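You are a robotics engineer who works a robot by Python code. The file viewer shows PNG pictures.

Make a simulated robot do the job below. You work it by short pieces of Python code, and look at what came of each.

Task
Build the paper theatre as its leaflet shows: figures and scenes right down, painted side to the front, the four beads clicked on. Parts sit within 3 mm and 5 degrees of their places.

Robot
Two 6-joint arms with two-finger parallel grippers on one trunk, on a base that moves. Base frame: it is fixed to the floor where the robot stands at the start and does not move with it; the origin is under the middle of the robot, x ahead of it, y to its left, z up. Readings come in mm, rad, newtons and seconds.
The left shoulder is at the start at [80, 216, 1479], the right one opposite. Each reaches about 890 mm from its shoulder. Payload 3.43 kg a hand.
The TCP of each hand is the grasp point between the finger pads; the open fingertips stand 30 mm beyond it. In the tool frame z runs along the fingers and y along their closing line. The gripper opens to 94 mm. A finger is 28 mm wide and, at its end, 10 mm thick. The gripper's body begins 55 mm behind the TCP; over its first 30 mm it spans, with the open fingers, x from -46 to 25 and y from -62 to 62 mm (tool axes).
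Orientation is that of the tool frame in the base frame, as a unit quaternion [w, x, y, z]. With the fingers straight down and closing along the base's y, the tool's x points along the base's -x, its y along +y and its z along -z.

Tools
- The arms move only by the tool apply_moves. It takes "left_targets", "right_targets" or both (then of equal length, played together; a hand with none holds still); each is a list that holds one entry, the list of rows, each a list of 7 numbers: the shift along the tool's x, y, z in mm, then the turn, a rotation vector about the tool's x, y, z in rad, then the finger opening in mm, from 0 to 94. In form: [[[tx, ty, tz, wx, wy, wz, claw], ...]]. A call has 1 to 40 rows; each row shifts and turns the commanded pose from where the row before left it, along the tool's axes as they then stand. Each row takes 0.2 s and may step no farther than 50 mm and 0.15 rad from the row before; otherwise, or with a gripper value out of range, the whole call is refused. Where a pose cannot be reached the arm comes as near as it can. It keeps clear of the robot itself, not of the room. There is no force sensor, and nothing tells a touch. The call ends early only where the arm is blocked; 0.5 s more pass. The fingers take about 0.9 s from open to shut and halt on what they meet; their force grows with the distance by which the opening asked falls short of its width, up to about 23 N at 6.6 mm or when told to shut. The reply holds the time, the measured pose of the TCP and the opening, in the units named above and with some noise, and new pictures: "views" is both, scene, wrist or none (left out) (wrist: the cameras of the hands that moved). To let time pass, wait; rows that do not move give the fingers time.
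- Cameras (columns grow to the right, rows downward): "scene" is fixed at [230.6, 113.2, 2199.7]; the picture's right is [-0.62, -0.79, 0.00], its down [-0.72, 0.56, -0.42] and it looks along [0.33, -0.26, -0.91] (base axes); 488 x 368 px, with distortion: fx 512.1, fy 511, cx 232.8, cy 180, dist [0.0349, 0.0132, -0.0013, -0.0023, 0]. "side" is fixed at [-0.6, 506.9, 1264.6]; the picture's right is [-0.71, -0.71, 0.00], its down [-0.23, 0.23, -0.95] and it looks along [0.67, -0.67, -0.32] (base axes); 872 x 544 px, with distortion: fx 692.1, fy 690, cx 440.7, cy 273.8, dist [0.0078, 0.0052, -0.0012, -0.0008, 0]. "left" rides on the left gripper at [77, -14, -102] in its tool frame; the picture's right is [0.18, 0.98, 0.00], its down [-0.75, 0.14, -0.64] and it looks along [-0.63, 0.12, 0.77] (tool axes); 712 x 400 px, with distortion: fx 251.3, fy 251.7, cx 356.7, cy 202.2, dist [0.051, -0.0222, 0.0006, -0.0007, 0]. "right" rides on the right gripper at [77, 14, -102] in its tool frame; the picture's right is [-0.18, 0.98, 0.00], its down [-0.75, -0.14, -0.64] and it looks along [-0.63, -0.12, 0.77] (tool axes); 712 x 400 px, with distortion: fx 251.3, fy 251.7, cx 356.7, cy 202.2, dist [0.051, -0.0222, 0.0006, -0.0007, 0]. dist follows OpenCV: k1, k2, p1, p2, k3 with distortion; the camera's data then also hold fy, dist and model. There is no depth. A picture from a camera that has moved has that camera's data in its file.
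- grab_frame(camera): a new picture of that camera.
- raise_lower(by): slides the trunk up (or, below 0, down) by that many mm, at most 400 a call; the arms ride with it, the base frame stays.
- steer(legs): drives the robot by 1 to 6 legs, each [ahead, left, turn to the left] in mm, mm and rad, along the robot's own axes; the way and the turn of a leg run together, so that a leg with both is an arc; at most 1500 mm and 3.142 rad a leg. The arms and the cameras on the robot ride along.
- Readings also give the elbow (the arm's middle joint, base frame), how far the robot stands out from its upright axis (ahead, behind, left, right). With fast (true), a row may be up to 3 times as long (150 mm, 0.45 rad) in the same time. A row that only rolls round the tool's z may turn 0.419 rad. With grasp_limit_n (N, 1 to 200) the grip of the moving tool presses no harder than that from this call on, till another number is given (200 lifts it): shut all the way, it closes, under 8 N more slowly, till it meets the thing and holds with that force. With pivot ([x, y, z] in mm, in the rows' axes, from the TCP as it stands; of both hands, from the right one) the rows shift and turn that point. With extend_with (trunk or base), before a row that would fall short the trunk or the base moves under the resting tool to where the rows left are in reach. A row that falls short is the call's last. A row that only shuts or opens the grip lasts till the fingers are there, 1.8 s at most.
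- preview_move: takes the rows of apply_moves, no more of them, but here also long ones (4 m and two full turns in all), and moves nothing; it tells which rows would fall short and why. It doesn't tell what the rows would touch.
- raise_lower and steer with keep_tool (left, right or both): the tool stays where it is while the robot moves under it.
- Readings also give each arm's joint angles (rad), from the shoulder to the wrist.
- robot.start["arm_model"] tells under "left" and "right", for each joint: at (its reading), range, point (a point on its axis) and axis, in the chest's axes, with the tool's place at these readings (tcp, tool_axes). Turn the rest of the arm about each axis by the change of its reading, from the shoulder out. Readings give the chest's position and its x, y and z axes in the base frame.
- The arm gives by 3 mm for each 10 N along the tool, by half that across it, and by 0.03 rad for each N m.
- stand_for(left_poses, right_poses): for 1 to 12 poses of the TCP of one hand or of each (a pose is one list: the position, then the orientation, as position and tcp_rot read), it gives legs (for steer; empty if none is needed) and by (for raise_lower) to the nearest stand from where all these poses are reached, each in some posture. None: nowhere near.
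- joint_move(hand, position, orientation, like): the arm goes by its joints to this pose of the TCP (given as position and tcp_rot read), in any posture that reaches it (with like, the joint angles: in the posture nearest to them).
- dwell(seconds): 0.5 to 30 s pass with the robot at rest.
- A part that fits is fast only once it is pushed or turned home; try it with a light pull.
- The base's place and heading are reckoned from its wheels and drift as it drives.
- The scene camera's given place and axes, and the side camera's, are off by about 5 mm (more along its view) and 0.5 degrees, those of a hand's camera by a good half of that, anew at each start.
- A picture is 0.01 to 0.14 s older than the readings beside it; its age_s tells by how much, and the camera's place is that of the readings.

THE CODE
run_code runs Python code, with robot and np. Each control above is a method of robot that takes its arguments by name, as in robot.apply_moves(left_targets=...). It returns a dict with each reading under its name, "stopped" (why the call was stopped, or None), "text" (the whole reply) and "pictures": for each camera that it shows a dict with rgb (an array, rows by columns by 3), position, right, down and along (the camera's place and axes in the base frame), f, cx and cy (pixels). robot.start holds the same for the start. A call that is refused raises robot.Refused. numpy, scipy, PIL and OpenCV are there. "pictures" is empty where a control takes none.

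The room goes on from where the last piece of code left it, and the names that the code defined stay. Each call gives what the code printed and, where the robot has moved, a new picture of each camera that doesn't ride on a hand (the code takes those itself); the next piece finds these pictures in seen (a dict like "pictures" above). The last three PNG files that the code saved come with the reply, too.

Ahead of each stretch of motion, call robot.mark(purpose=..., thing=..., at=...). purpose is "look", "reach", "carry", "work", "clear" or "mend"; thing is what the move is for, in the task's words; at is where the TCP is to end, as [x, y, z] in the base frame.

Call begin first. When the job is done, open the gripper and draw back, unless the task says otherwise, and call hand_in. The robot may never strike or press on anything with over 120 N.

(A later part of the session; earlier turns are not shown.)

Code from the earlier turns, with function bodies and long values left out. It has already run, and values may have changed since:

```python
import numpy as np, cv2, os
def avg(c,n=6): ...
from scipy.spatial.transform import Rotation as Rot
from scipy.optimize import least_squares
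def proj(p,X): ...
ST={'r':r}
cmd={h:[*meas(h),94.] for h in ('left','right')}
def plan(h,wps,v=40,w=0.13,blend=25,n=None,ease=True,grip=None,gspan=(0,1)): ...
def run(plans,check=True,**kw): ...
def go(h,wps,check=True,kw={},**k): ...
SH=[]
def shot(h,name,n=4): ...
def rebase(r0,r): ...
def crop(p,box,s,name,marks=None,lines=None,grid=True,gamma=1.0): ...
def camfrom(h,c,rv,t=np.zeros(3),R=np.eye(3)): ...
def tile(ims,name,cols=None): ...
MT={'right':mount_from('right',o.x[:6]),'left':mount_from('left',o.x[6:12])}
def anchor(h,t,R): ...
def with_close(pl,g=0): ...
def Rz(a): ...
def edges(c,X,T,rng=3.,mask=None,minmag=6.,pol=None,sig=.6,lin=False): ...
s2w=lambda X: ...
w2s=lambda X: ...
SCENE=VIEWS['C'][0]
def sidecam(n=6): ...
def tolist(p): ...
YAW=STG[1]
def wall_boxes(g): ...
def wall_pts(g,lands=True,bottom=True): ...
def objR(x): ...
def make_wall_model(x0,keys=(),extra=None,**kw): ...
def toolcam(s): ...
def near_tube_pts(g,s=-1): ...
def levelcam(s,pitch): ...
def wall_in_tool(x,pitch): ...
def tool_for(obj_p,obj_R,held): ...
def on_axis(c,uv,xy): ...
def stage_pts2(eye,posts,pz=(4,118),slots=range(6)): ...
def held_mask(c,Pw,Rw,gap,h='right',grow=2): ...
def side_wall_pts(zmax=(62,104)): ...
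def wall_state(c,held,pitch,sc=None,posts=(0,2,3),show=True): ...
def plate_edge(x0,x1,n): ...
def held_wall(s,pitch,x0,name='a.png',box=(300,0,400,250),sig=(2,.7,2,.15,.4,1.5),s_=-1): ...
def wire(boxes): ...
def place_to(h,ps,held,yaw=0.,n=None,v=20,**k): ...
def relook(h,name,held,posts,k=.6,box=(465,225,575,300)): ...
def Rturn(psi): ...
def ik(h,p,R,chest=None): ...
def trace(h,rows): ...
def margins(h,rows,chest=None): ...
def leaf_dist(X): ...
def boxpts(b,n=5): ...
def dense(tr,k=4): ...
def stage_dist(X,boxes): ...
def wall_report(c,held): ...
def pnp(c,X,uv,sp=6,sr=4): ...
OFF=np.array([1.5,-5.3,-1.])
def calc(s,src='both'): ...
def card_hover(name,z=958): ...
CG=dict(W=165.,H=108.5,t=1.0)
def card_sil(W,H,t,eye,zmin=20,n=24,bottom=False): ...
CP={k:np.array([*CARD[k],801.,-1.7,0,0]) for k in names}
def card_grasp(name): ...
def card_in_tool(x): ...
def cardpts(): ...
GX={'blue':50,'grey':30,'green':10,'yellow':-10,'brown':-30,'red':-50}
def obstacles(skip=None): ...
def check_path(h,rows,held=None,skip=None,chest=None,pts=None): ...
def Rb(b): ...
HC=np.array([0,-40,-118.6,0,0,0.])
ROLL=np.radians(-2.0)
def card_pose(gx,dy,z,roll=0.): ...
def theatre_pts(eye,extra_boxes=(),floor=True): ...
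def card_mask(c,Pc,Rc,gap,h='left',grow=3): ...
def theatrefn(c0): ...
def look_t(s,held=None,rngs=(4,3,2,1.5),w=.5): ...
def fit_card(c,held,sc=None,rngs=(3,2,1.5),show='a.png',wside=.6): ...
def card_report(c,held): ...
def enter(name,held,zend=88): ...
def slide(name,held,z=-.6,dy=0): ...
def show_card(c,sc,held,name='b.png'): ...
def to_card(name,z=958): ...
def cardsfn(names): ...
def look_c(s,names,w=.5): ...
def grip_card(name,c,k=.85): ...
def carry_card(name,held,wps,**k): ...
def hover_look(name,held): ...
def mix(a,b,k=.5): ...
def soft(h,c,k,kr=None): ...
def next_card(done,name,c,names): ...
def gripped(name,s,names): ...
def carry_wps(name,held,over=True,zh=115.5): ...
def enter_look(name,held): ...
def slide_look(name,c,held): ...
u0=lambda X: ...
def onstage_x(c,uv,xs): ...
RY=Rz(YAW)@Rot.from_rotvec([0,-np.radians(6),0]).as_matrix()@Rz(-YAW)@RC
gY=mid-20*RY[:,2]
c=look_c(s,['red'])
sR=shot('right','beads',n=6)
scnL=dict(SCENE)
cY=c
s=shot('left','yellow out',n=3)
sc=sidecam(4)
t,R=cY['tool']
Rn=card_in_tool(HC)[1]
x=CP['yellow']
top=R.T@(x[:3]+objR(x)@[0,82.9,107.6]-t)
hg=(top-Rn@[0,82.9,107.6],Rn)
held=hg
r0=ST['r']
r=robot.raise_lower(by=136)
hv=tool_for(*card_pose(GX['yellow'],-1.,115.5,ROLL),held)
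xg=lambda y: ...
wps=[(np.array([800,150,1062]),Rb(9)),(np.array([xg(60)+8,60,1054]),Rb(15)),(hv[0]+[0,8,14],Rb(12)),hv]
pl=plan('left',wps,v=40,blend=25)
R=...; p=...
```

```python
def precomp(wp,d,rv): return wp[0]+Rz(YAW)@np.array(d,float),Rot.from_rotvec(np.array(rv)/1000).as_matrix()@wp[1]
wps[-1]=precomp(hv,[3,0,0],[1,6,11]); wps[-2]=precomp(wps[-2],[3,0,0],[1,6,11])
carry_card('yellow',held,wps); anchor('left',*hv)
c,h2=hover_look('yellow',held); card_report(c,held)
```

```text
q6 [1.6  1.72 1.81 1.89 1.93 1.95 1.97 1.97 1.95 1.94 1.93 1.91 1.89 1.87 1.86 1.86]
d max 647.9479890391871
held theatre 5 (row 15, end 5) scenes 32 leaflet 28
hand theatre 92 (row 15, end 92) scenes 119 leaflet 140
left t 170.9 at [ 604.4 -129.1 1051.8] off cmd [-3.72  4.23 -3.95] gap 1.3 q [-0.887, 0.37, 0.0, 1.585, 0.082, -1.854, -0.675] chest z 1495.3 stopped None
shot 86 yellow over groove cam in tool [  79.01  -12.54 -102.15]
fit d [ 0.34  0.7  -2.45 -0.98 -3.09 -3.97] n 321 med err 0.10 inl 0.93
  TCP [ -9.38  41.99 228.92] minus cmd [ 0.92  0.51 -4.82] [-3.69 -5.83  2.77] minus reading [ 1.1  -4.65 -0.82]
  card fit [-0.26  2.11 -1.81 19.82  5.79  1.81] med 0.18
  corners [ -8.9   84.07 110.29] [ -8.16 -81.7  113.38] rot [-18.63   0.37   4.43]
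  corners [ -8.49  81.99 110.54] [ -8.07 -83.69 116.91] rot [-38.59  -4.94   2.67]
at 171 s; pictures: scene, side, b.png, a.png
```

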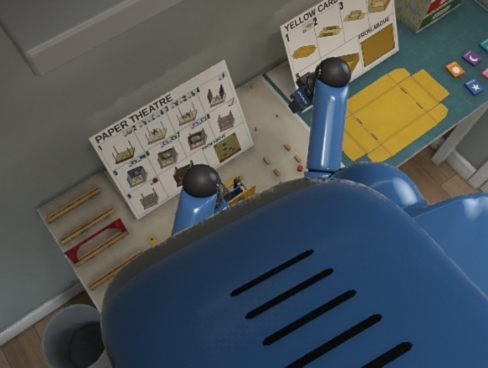

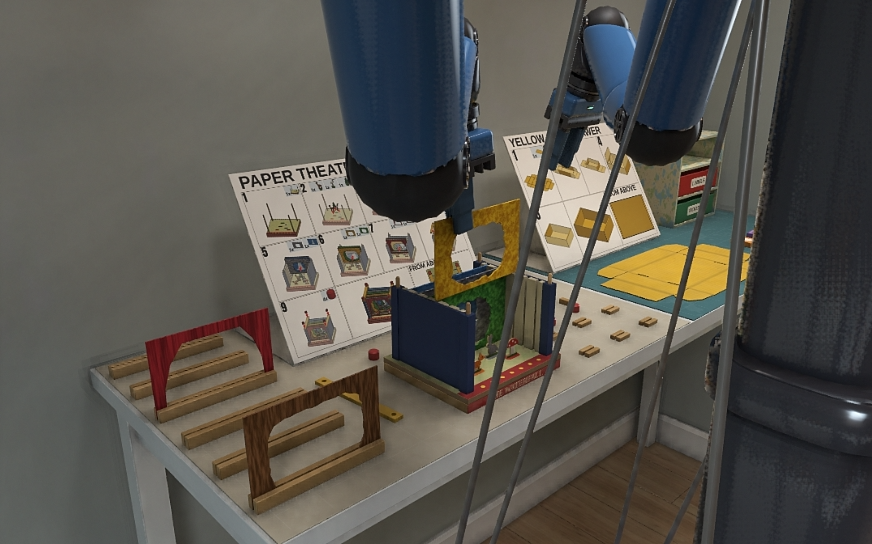

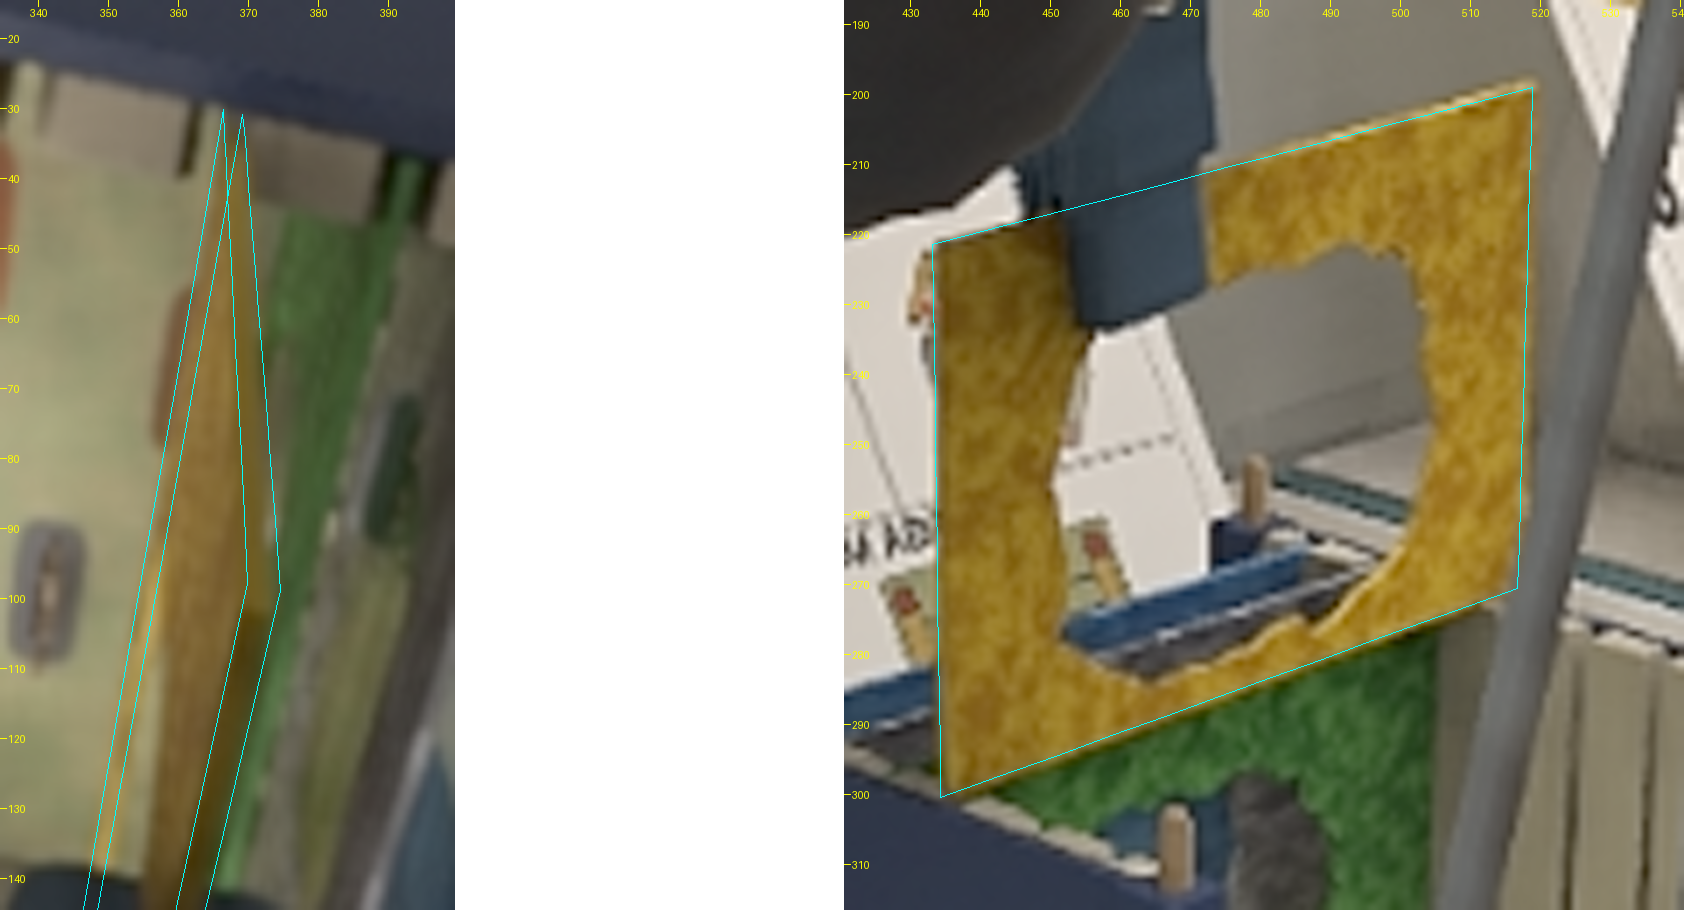

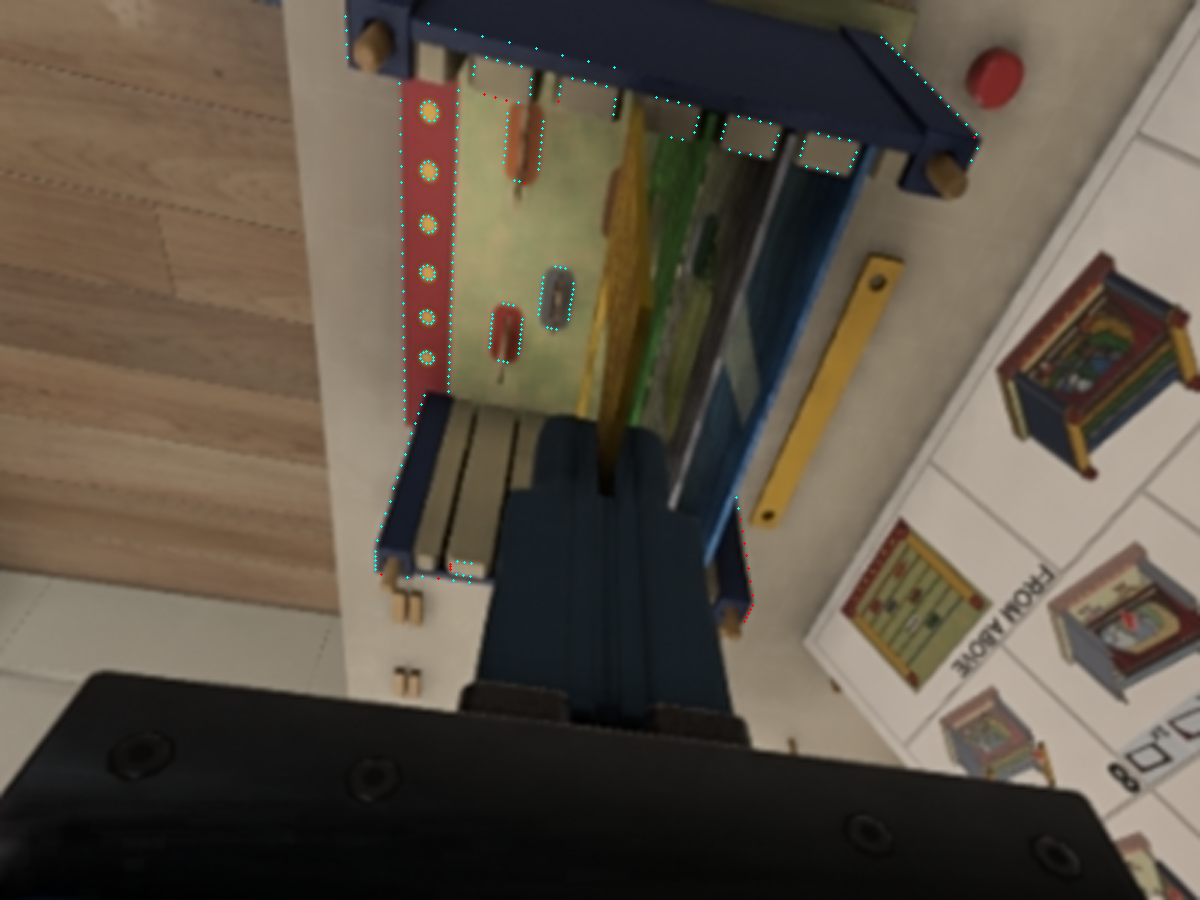

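```python
sc=sidecam(10)
tile([crop(SH[i],(345,20,390,125),9,None,gamma=.7) for i in(83,85,86)],'a.png')
crop(sc,(420,190,535,320),8,'b.png',gamma=.8)
cc=camfrom('left',*MT['left'])
for nm,h in(('hg',hg),('h2',h2)):
    print(nm,proj(cc,np.array([[0,82.9,107.6],[0,82.9,0]])@h[1].T+h[0]))
```

```text
hg [[371.83  98.4 ]
 [367.82  34.29]]
h2 [[372.32  98.41]
 [367.89  30.59]]
at 171 s; pictures: a.png, b.png
```

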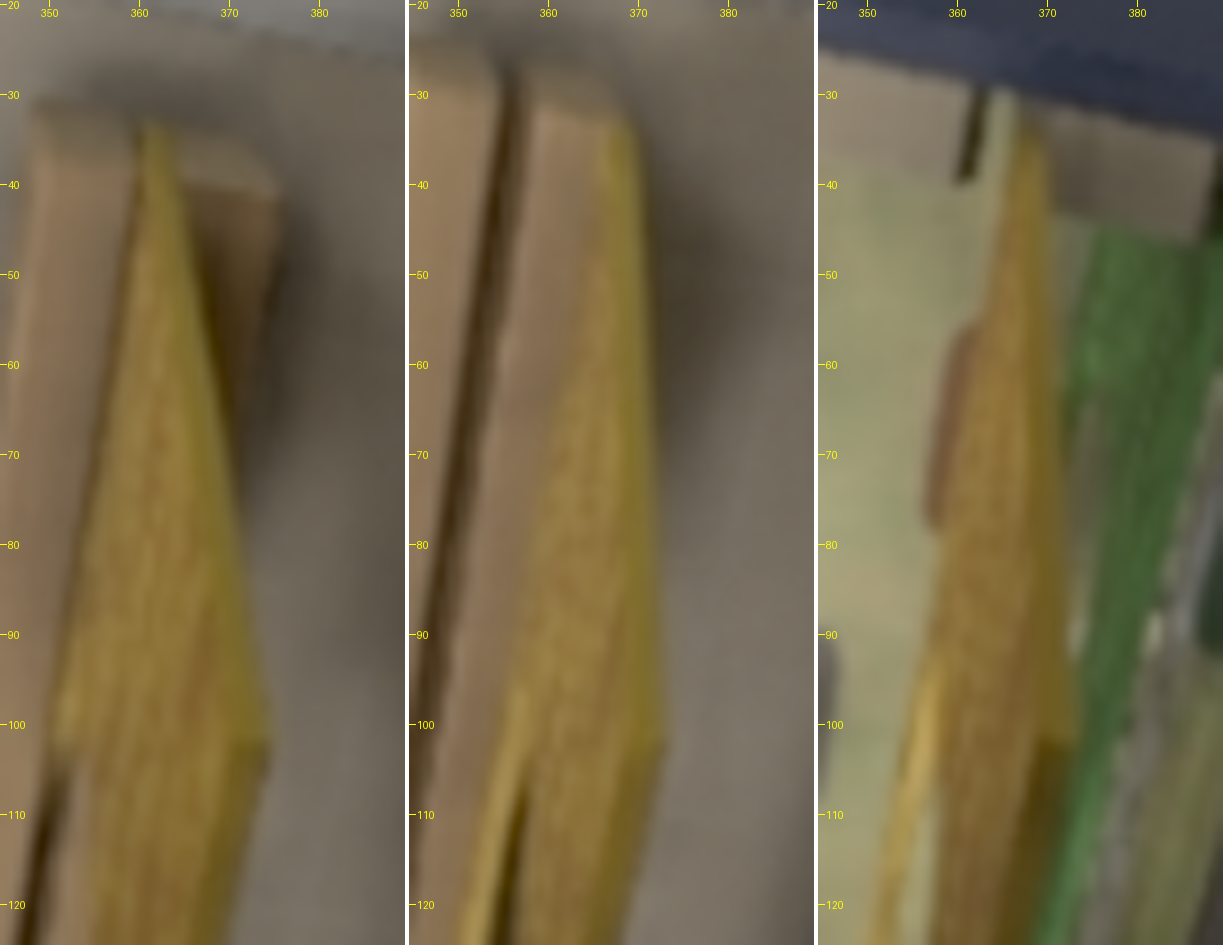

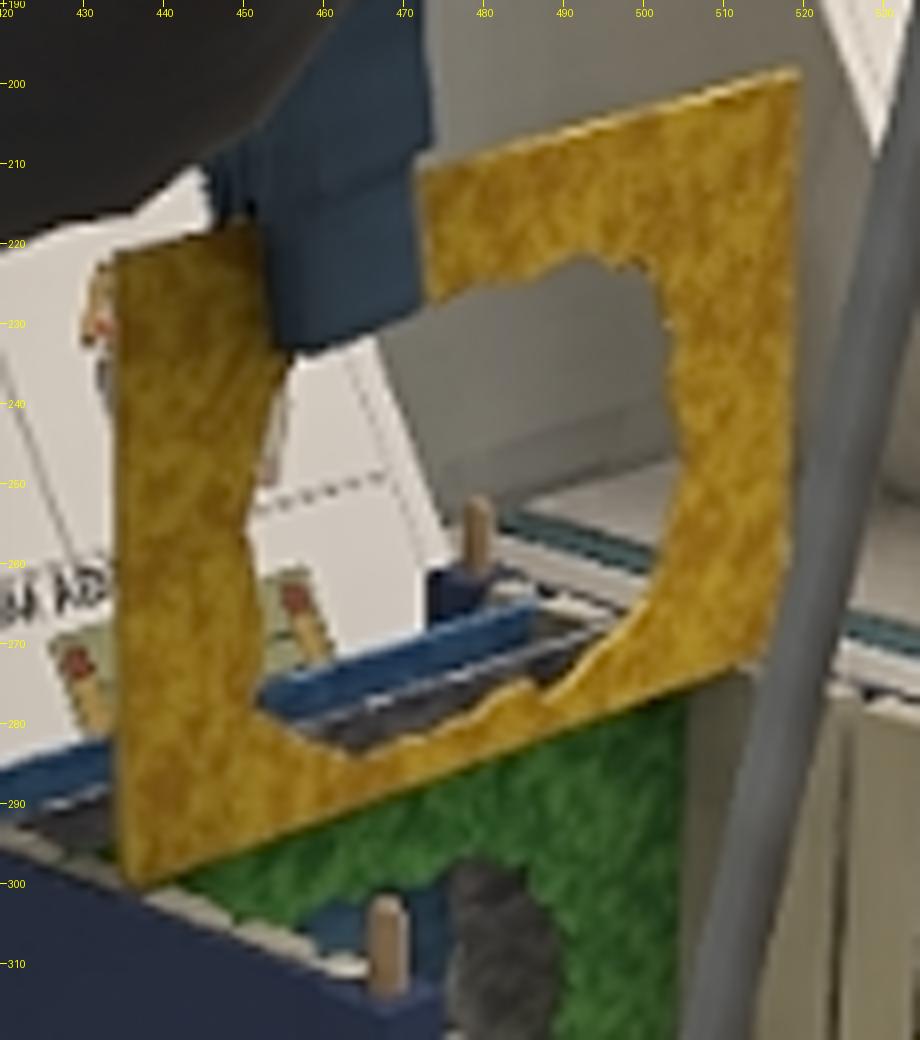

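```python
def fit_card2(c,held,sc,top,bot,wside=.6):
    t,R=c['tool']; P0=t+R@held[0]; R0_=R@held[1]; W,H=CG['W'],CG['H']; x=np.zeros(6)
    posef=lambda x:(P0+R0_@x[:3],R0_@Rot.from_rotvec(x[3:]/1000).as_matrix())
    eh=(c['position']-P0)@R0_; Xh,Th=card_sil(W,H,1,eh,zmin=3,n=60,bottom=True); keep=Xh[:,1]>np.where(Xh[:,2]<1,-5,58); Xh,Th=Xh[keep],Th[keep]
    Xs,Ts=card_sil(W,H,1,(sc['position']-P0)@R0_,zmin=10,n=30,bottom=True); src=[(c,Xh,Th,.5),(sc,Xs,Ts,wside)]
    for rng in(3,2,1.5):
        Pc,Rc=posef(x); obs=[edges(cc,X@Rc.T+Pc,T@Rc.T,rng,None,5) for cc,X,T,w in src]
        def f(x):
            Pc,Rc=posef(x); r=[w*((proj(cc,X[ok]@Rc.T+Pc)-m[ok])*n[ok]).sum(1)/.25 for (cc,X,T,w),(ok,m,n,_) in zip(src,obs)]
            r=np.concatenate(r); r=np.sign(r)*np.sqrt(np.log1p(r*r))
            g=(P0+R0_@[0,40,H]-Pc)@Rc; e=(proj(c,np.array([[0,W/2,H],[0,W/2,0]])@Rc.T+Pc)-[top,bot])/[[.4,.12],[.4,.2]]
            return np.r_[r,x/[1.5,2,2,10,5,3],g[0]/.25,e.ravel()]
        o=least_squares(f,x); x=o.x
    print('fit',x,o.fun[-4:]); Pc,Rc=posef(x); return R.T@(Pc-t),R.T@Rc
h3=fit_card2(c,hg,sc,(370.6,101.8),(368,33.)); card_report(c,h3); show_card(c,sc,h3)
```

```text
fit [ 0.24  0.83 -2.   21.29  3.14  4.08] [ 2.52 -0.34 -0.17 -0.91]
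  corners [ -8.58  82.79 110.27] [ -7.47 -82.98 113.12] rot [-17.23  -2.26   6.75]
at 171 s; pictures: b.png
```

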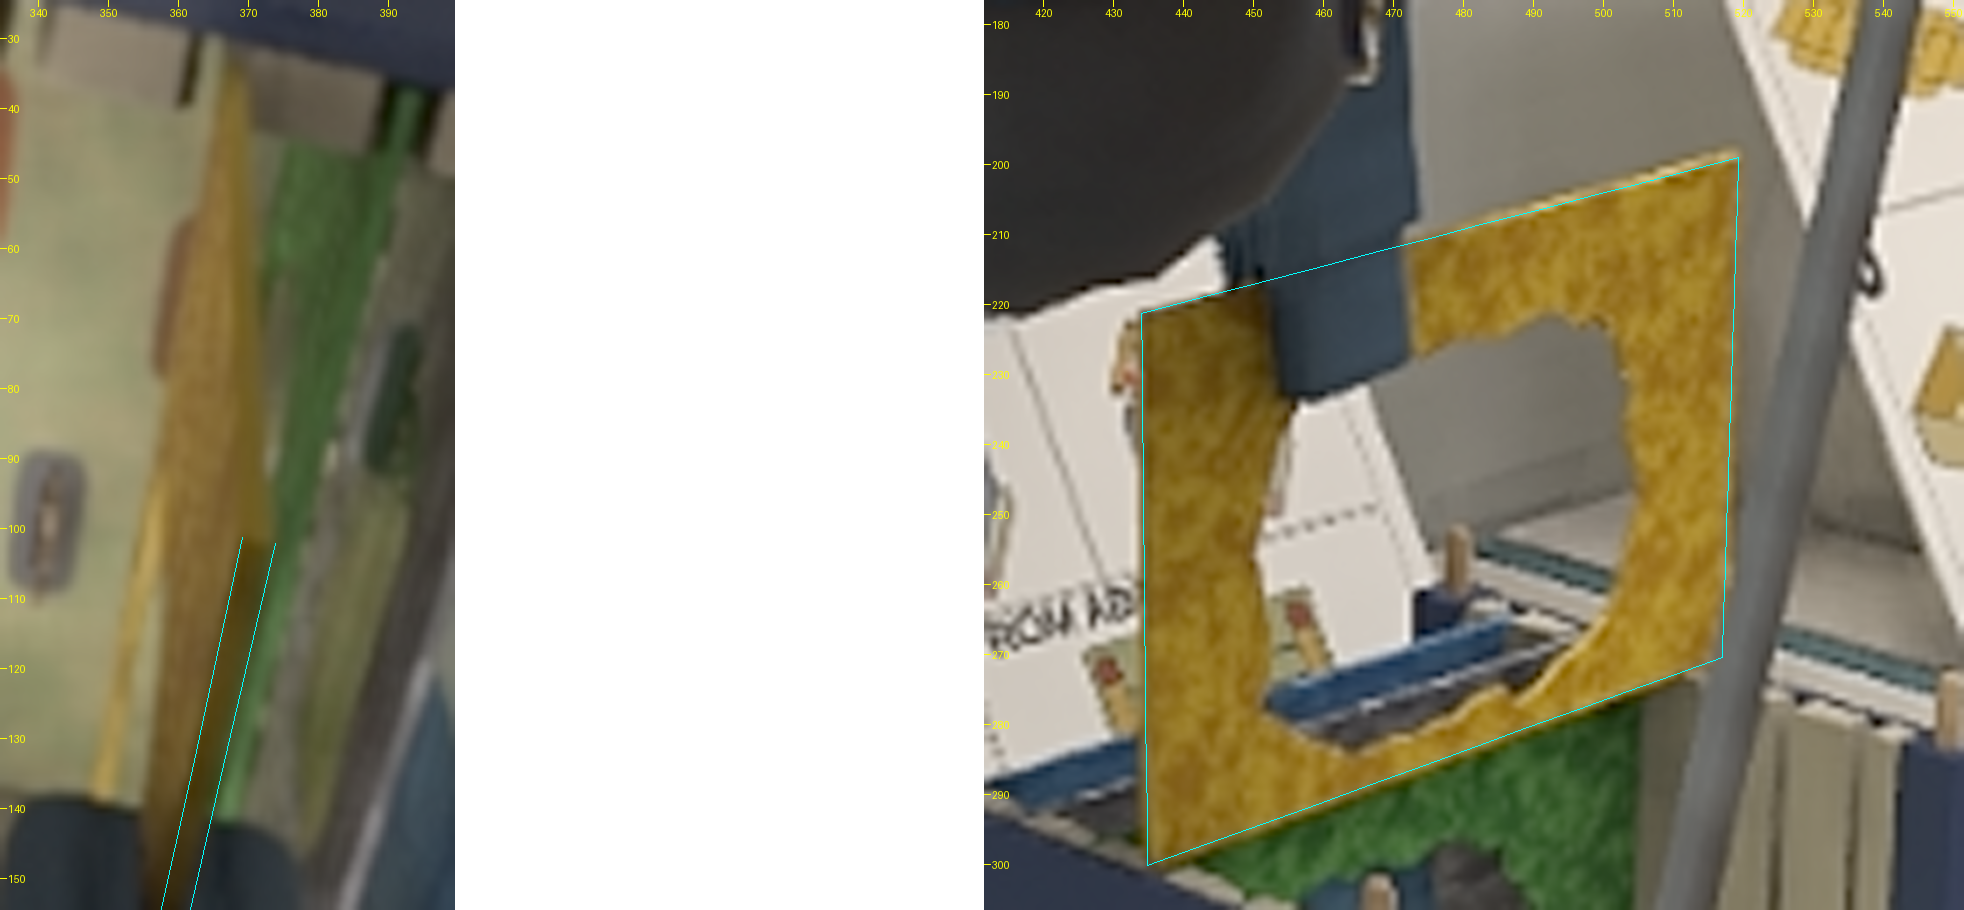

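```python
held=h3; soft('left',c,.85,.7)
c=enter_look('yellow',held)
```

```text
left t 172.7 at [ 605.7 -130.2 1027.5] off cmd [ 1.07  4.45 -0.43] gap 1.3 q [-0.89, 0.37, 0.0, 1.51, 0.075, -1.794, -0.682] chest z 1495.3 stopped None
shot 87 in cam in tool [  78.18  -14.2  -102.66]
fit d [-0.85  0.29 -0.28 -0.04 -5.89 -2.45] n 323 med err 0.13 inl 0.89
  TCP [-10.02  40.24 205.13] minus cmd [ 0.74  0.17 -0.8 ] [-2.28 -3.79  4.32] minus reading [-0.28 -4.93 -0.63]
  corners [-8.99 82.81 87.11] [ -8.27 -82.98  87.47] rot [-2.28 -3.79  4.32]
at 173 s; pictures: scene, side, b.png, a.png
```

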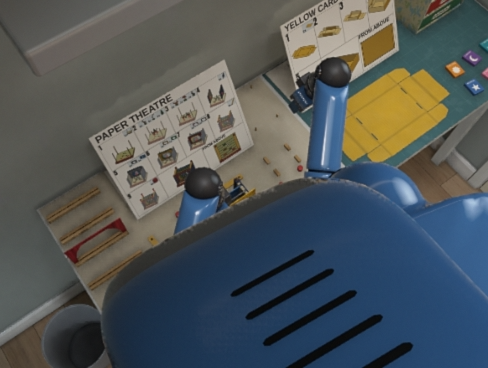

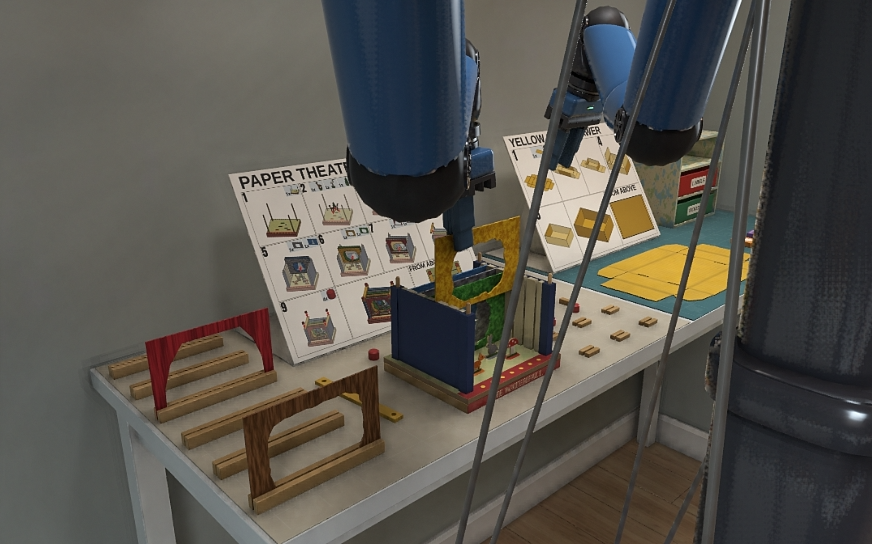

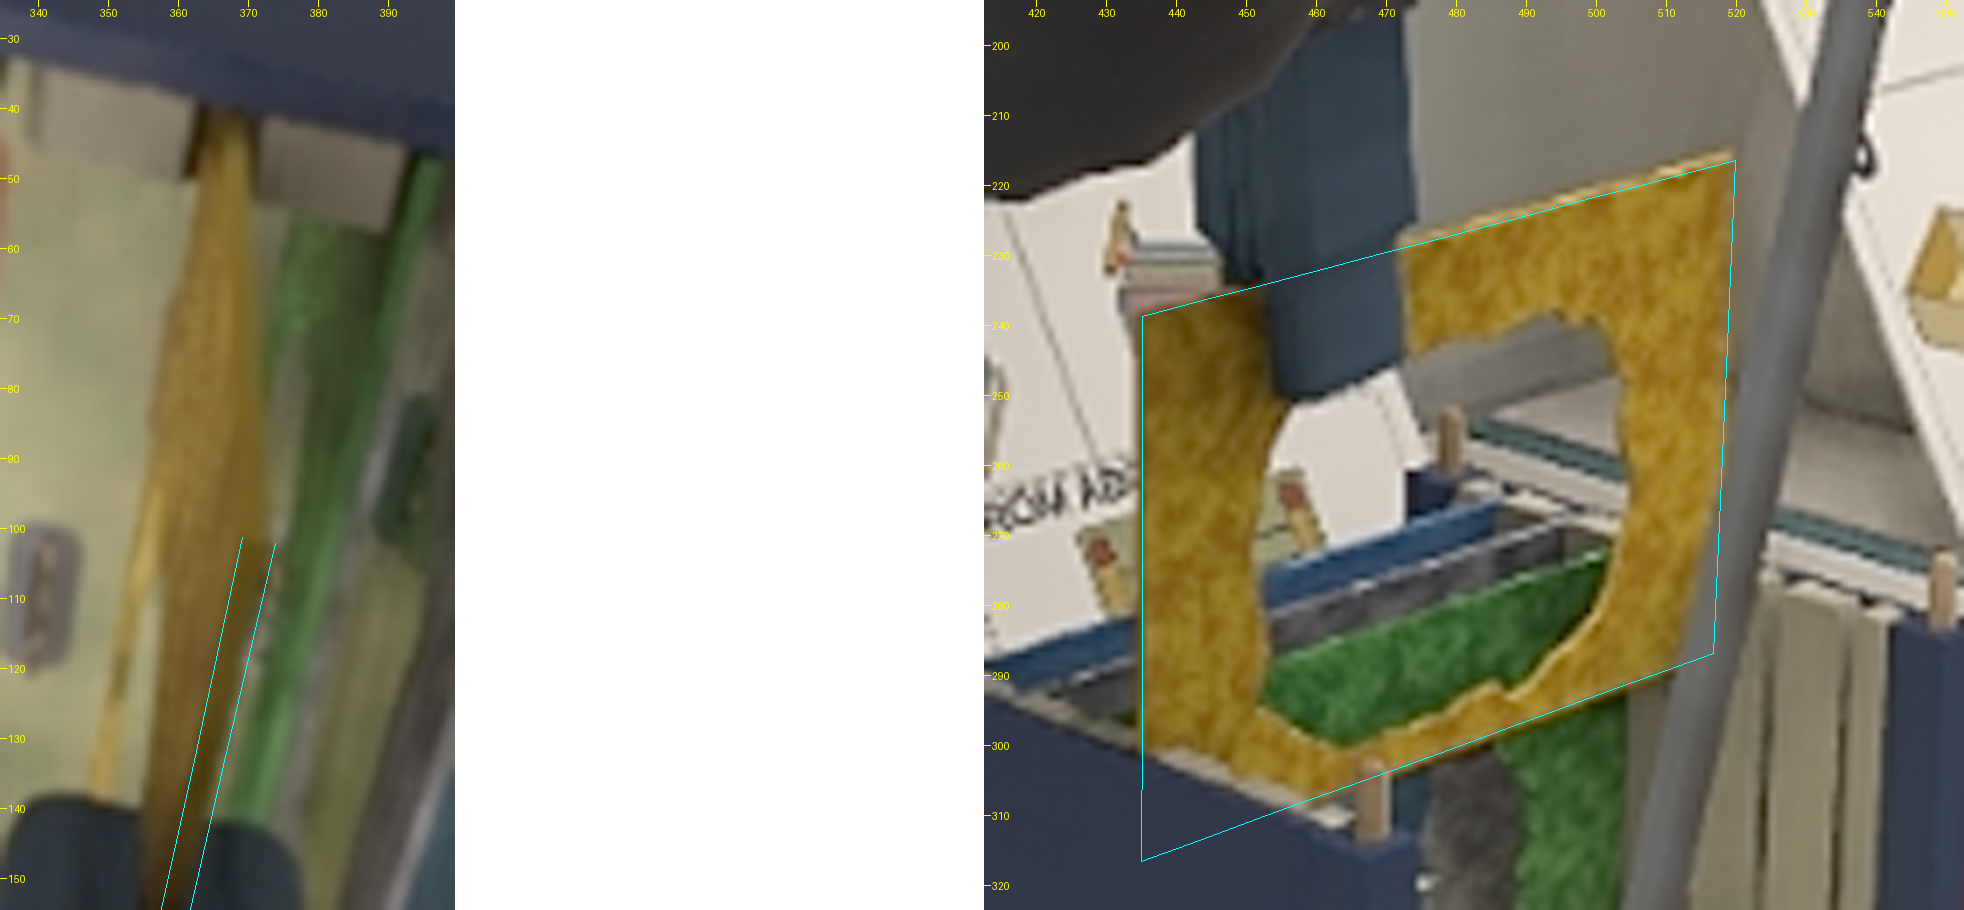

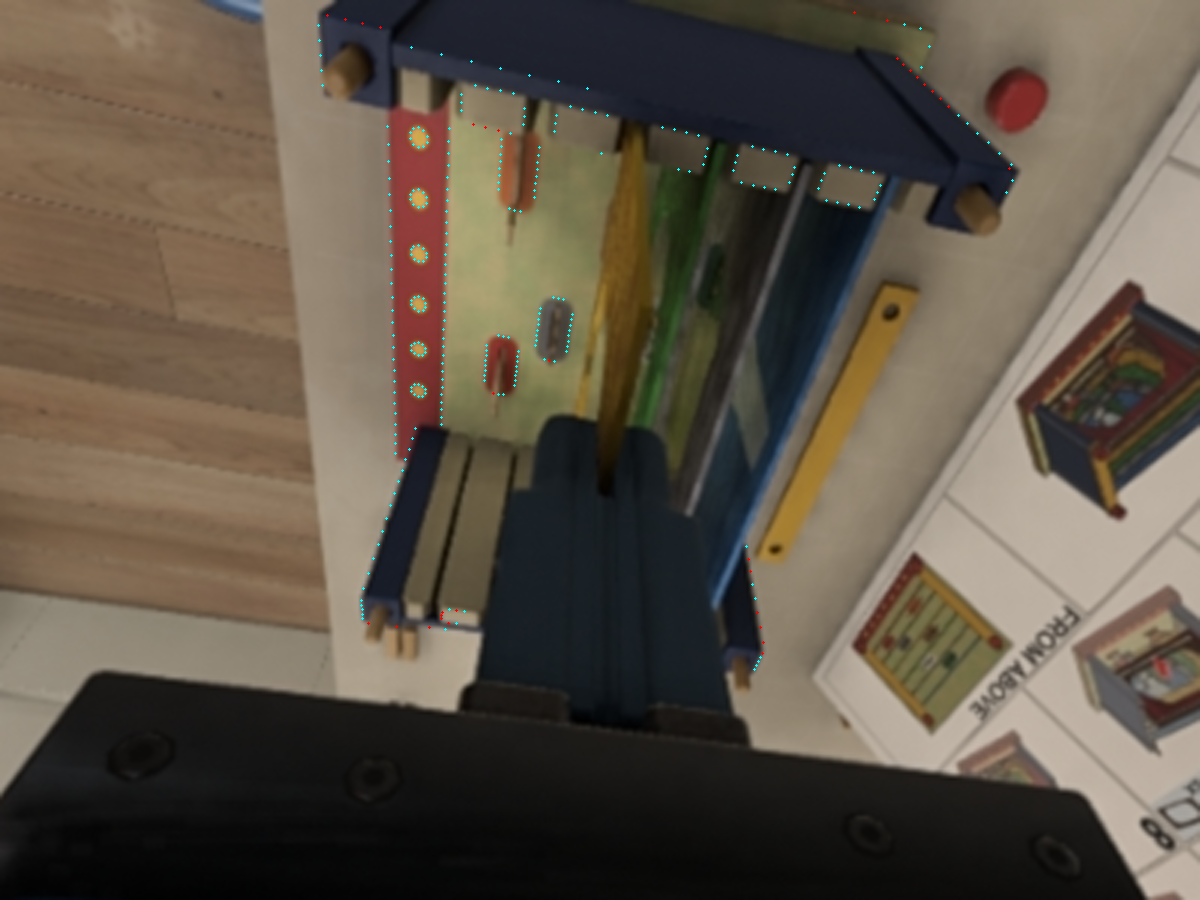

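```python
c=slide_look('yellow',c,held)
```

```text
left t 174.6 at [ 605.1 -132.8  941.4] off cmd [0.47 1.85 2.07] gap 1.3 q [-0.892, 0.356, 0.0, 1.26, 0.073, -1.529, -0.709] chest z 1495.3 stopped None
shot 88 down cam in tool [  78.41  -13.64 -101.52]
fit d [-0.29  0.43  0.4  -0.95 -5.13 -5.9 ] n 240 med err 0.19 inl 0.80
  TCP [-10.05  38.98 118.24] minus cmd [ 0.71 -1.09  0.91] [-3.22 -3.81 -3.38] minus reading [ 0.14 -3.63 -0.83]
  corners [-8.69 81.44  0.18] [ -9.25 -84.36   0.69] rot [-3.22 -3.81 -3.38]
at 175 s; pictures: scene, side, b.png, a.png
```

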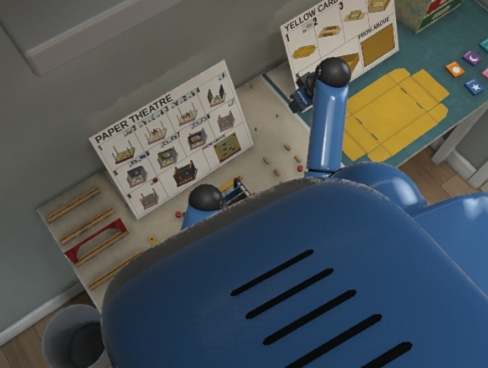

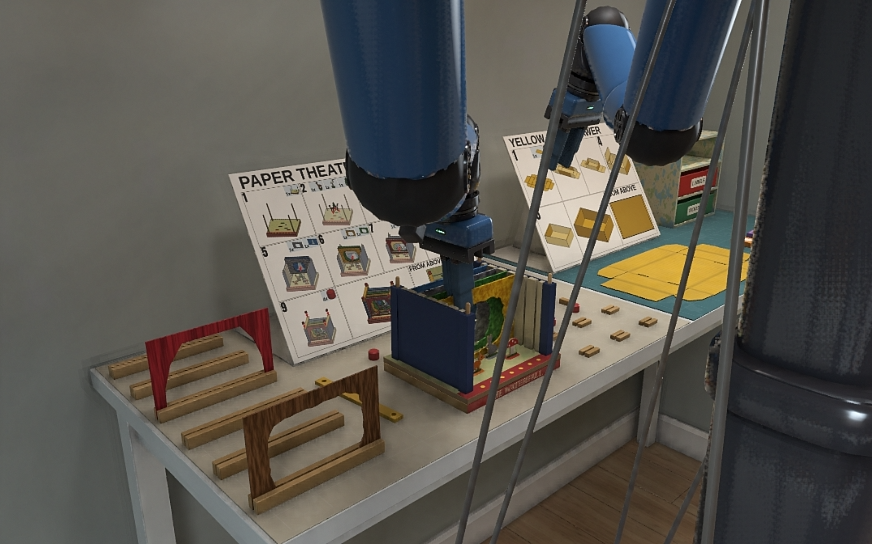

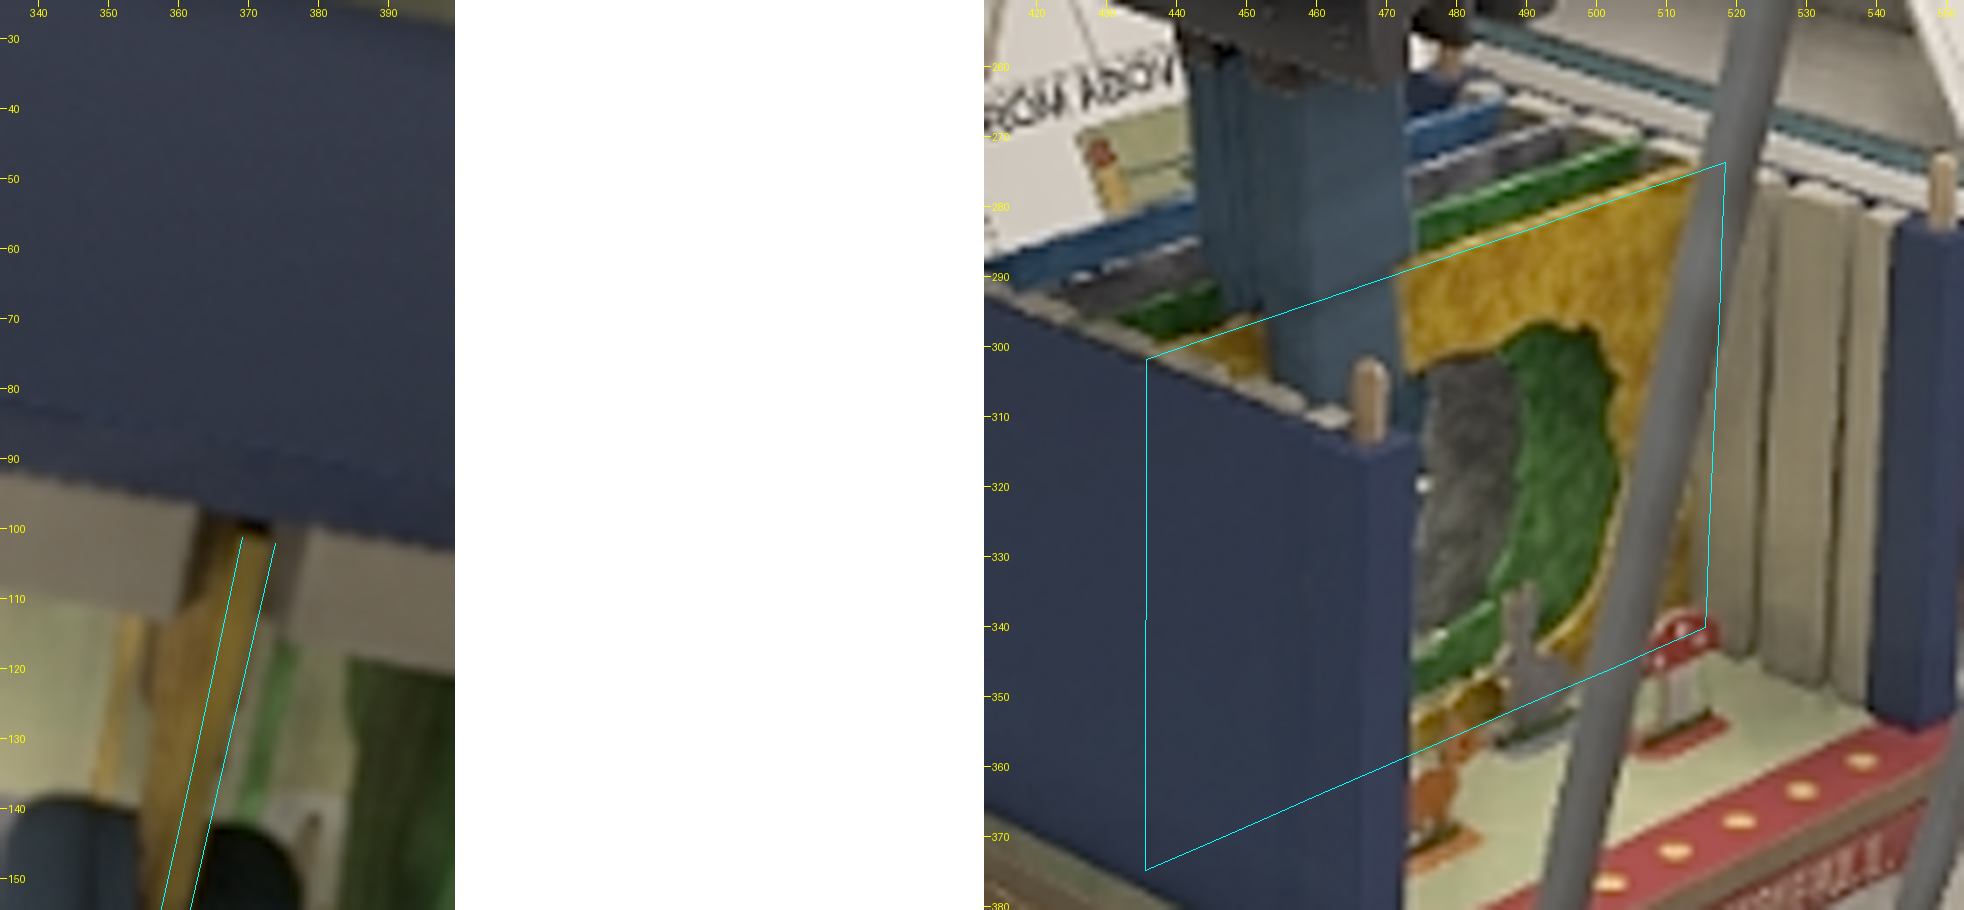

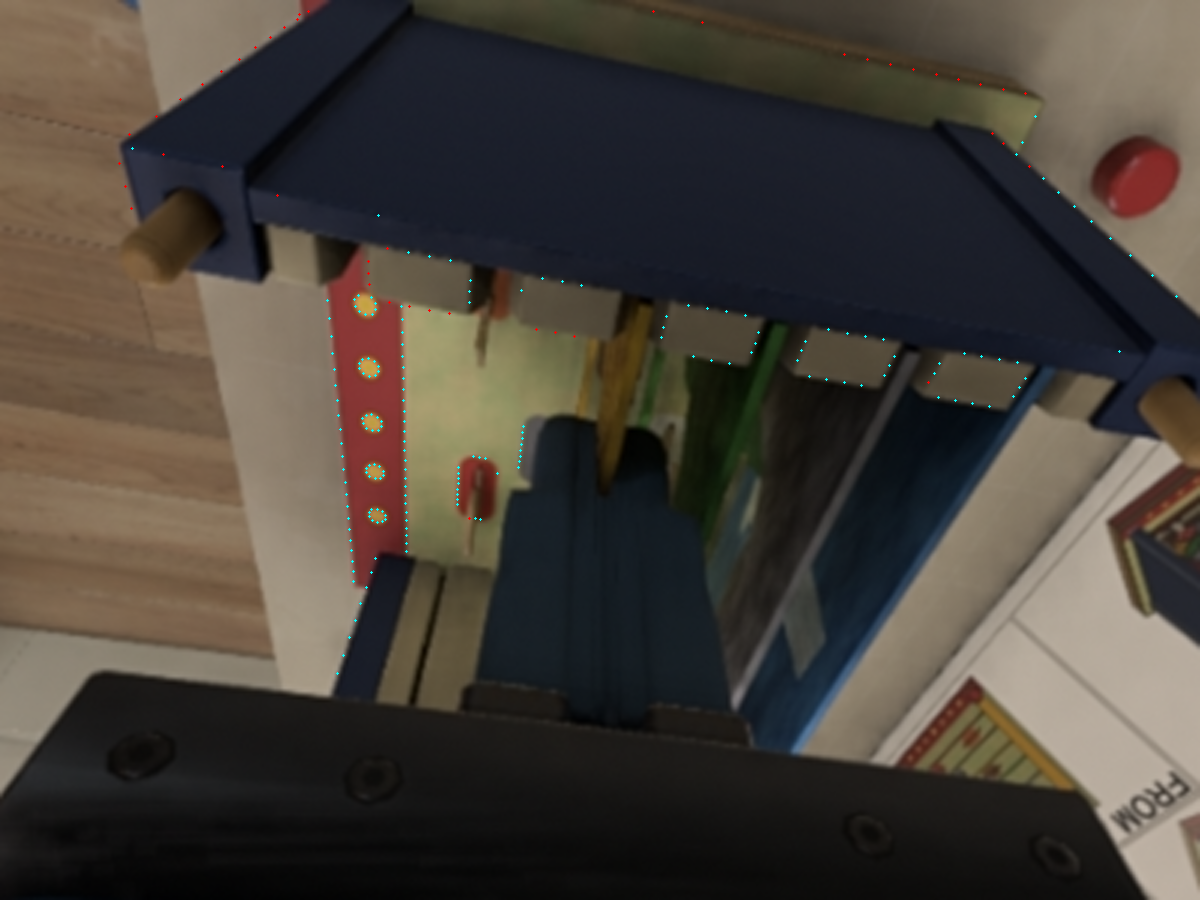

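```python
c=next_card('yellow','brown',c,['brown','red'])
```

```text
left t 177.8 at [551.6 186.9 959.2] off cmd [-1.9   5.02  1.2 ] gap 24.3 q [-0.239, -0.271, 0.0, 2.046, 0.089, -1.759, -1.335] chest z 1495.3 stopped None
shot 89 brown hover cam in tool [  75.45  -13.41 -101.08]
fit d [-1.03  0.32 -0.72 -4.06  1.22  4.92] n 157 med err 0.16 inl 0.93
  TCP [552.72 181.39 957.46] minus cmd [-0.78 -0.5  -0.54] [-4.99  3.86  9.98] minus reading [ 0.85 -4.83 -1.22]
at 178 s; pictures: scene, side, a.png, b.png
```

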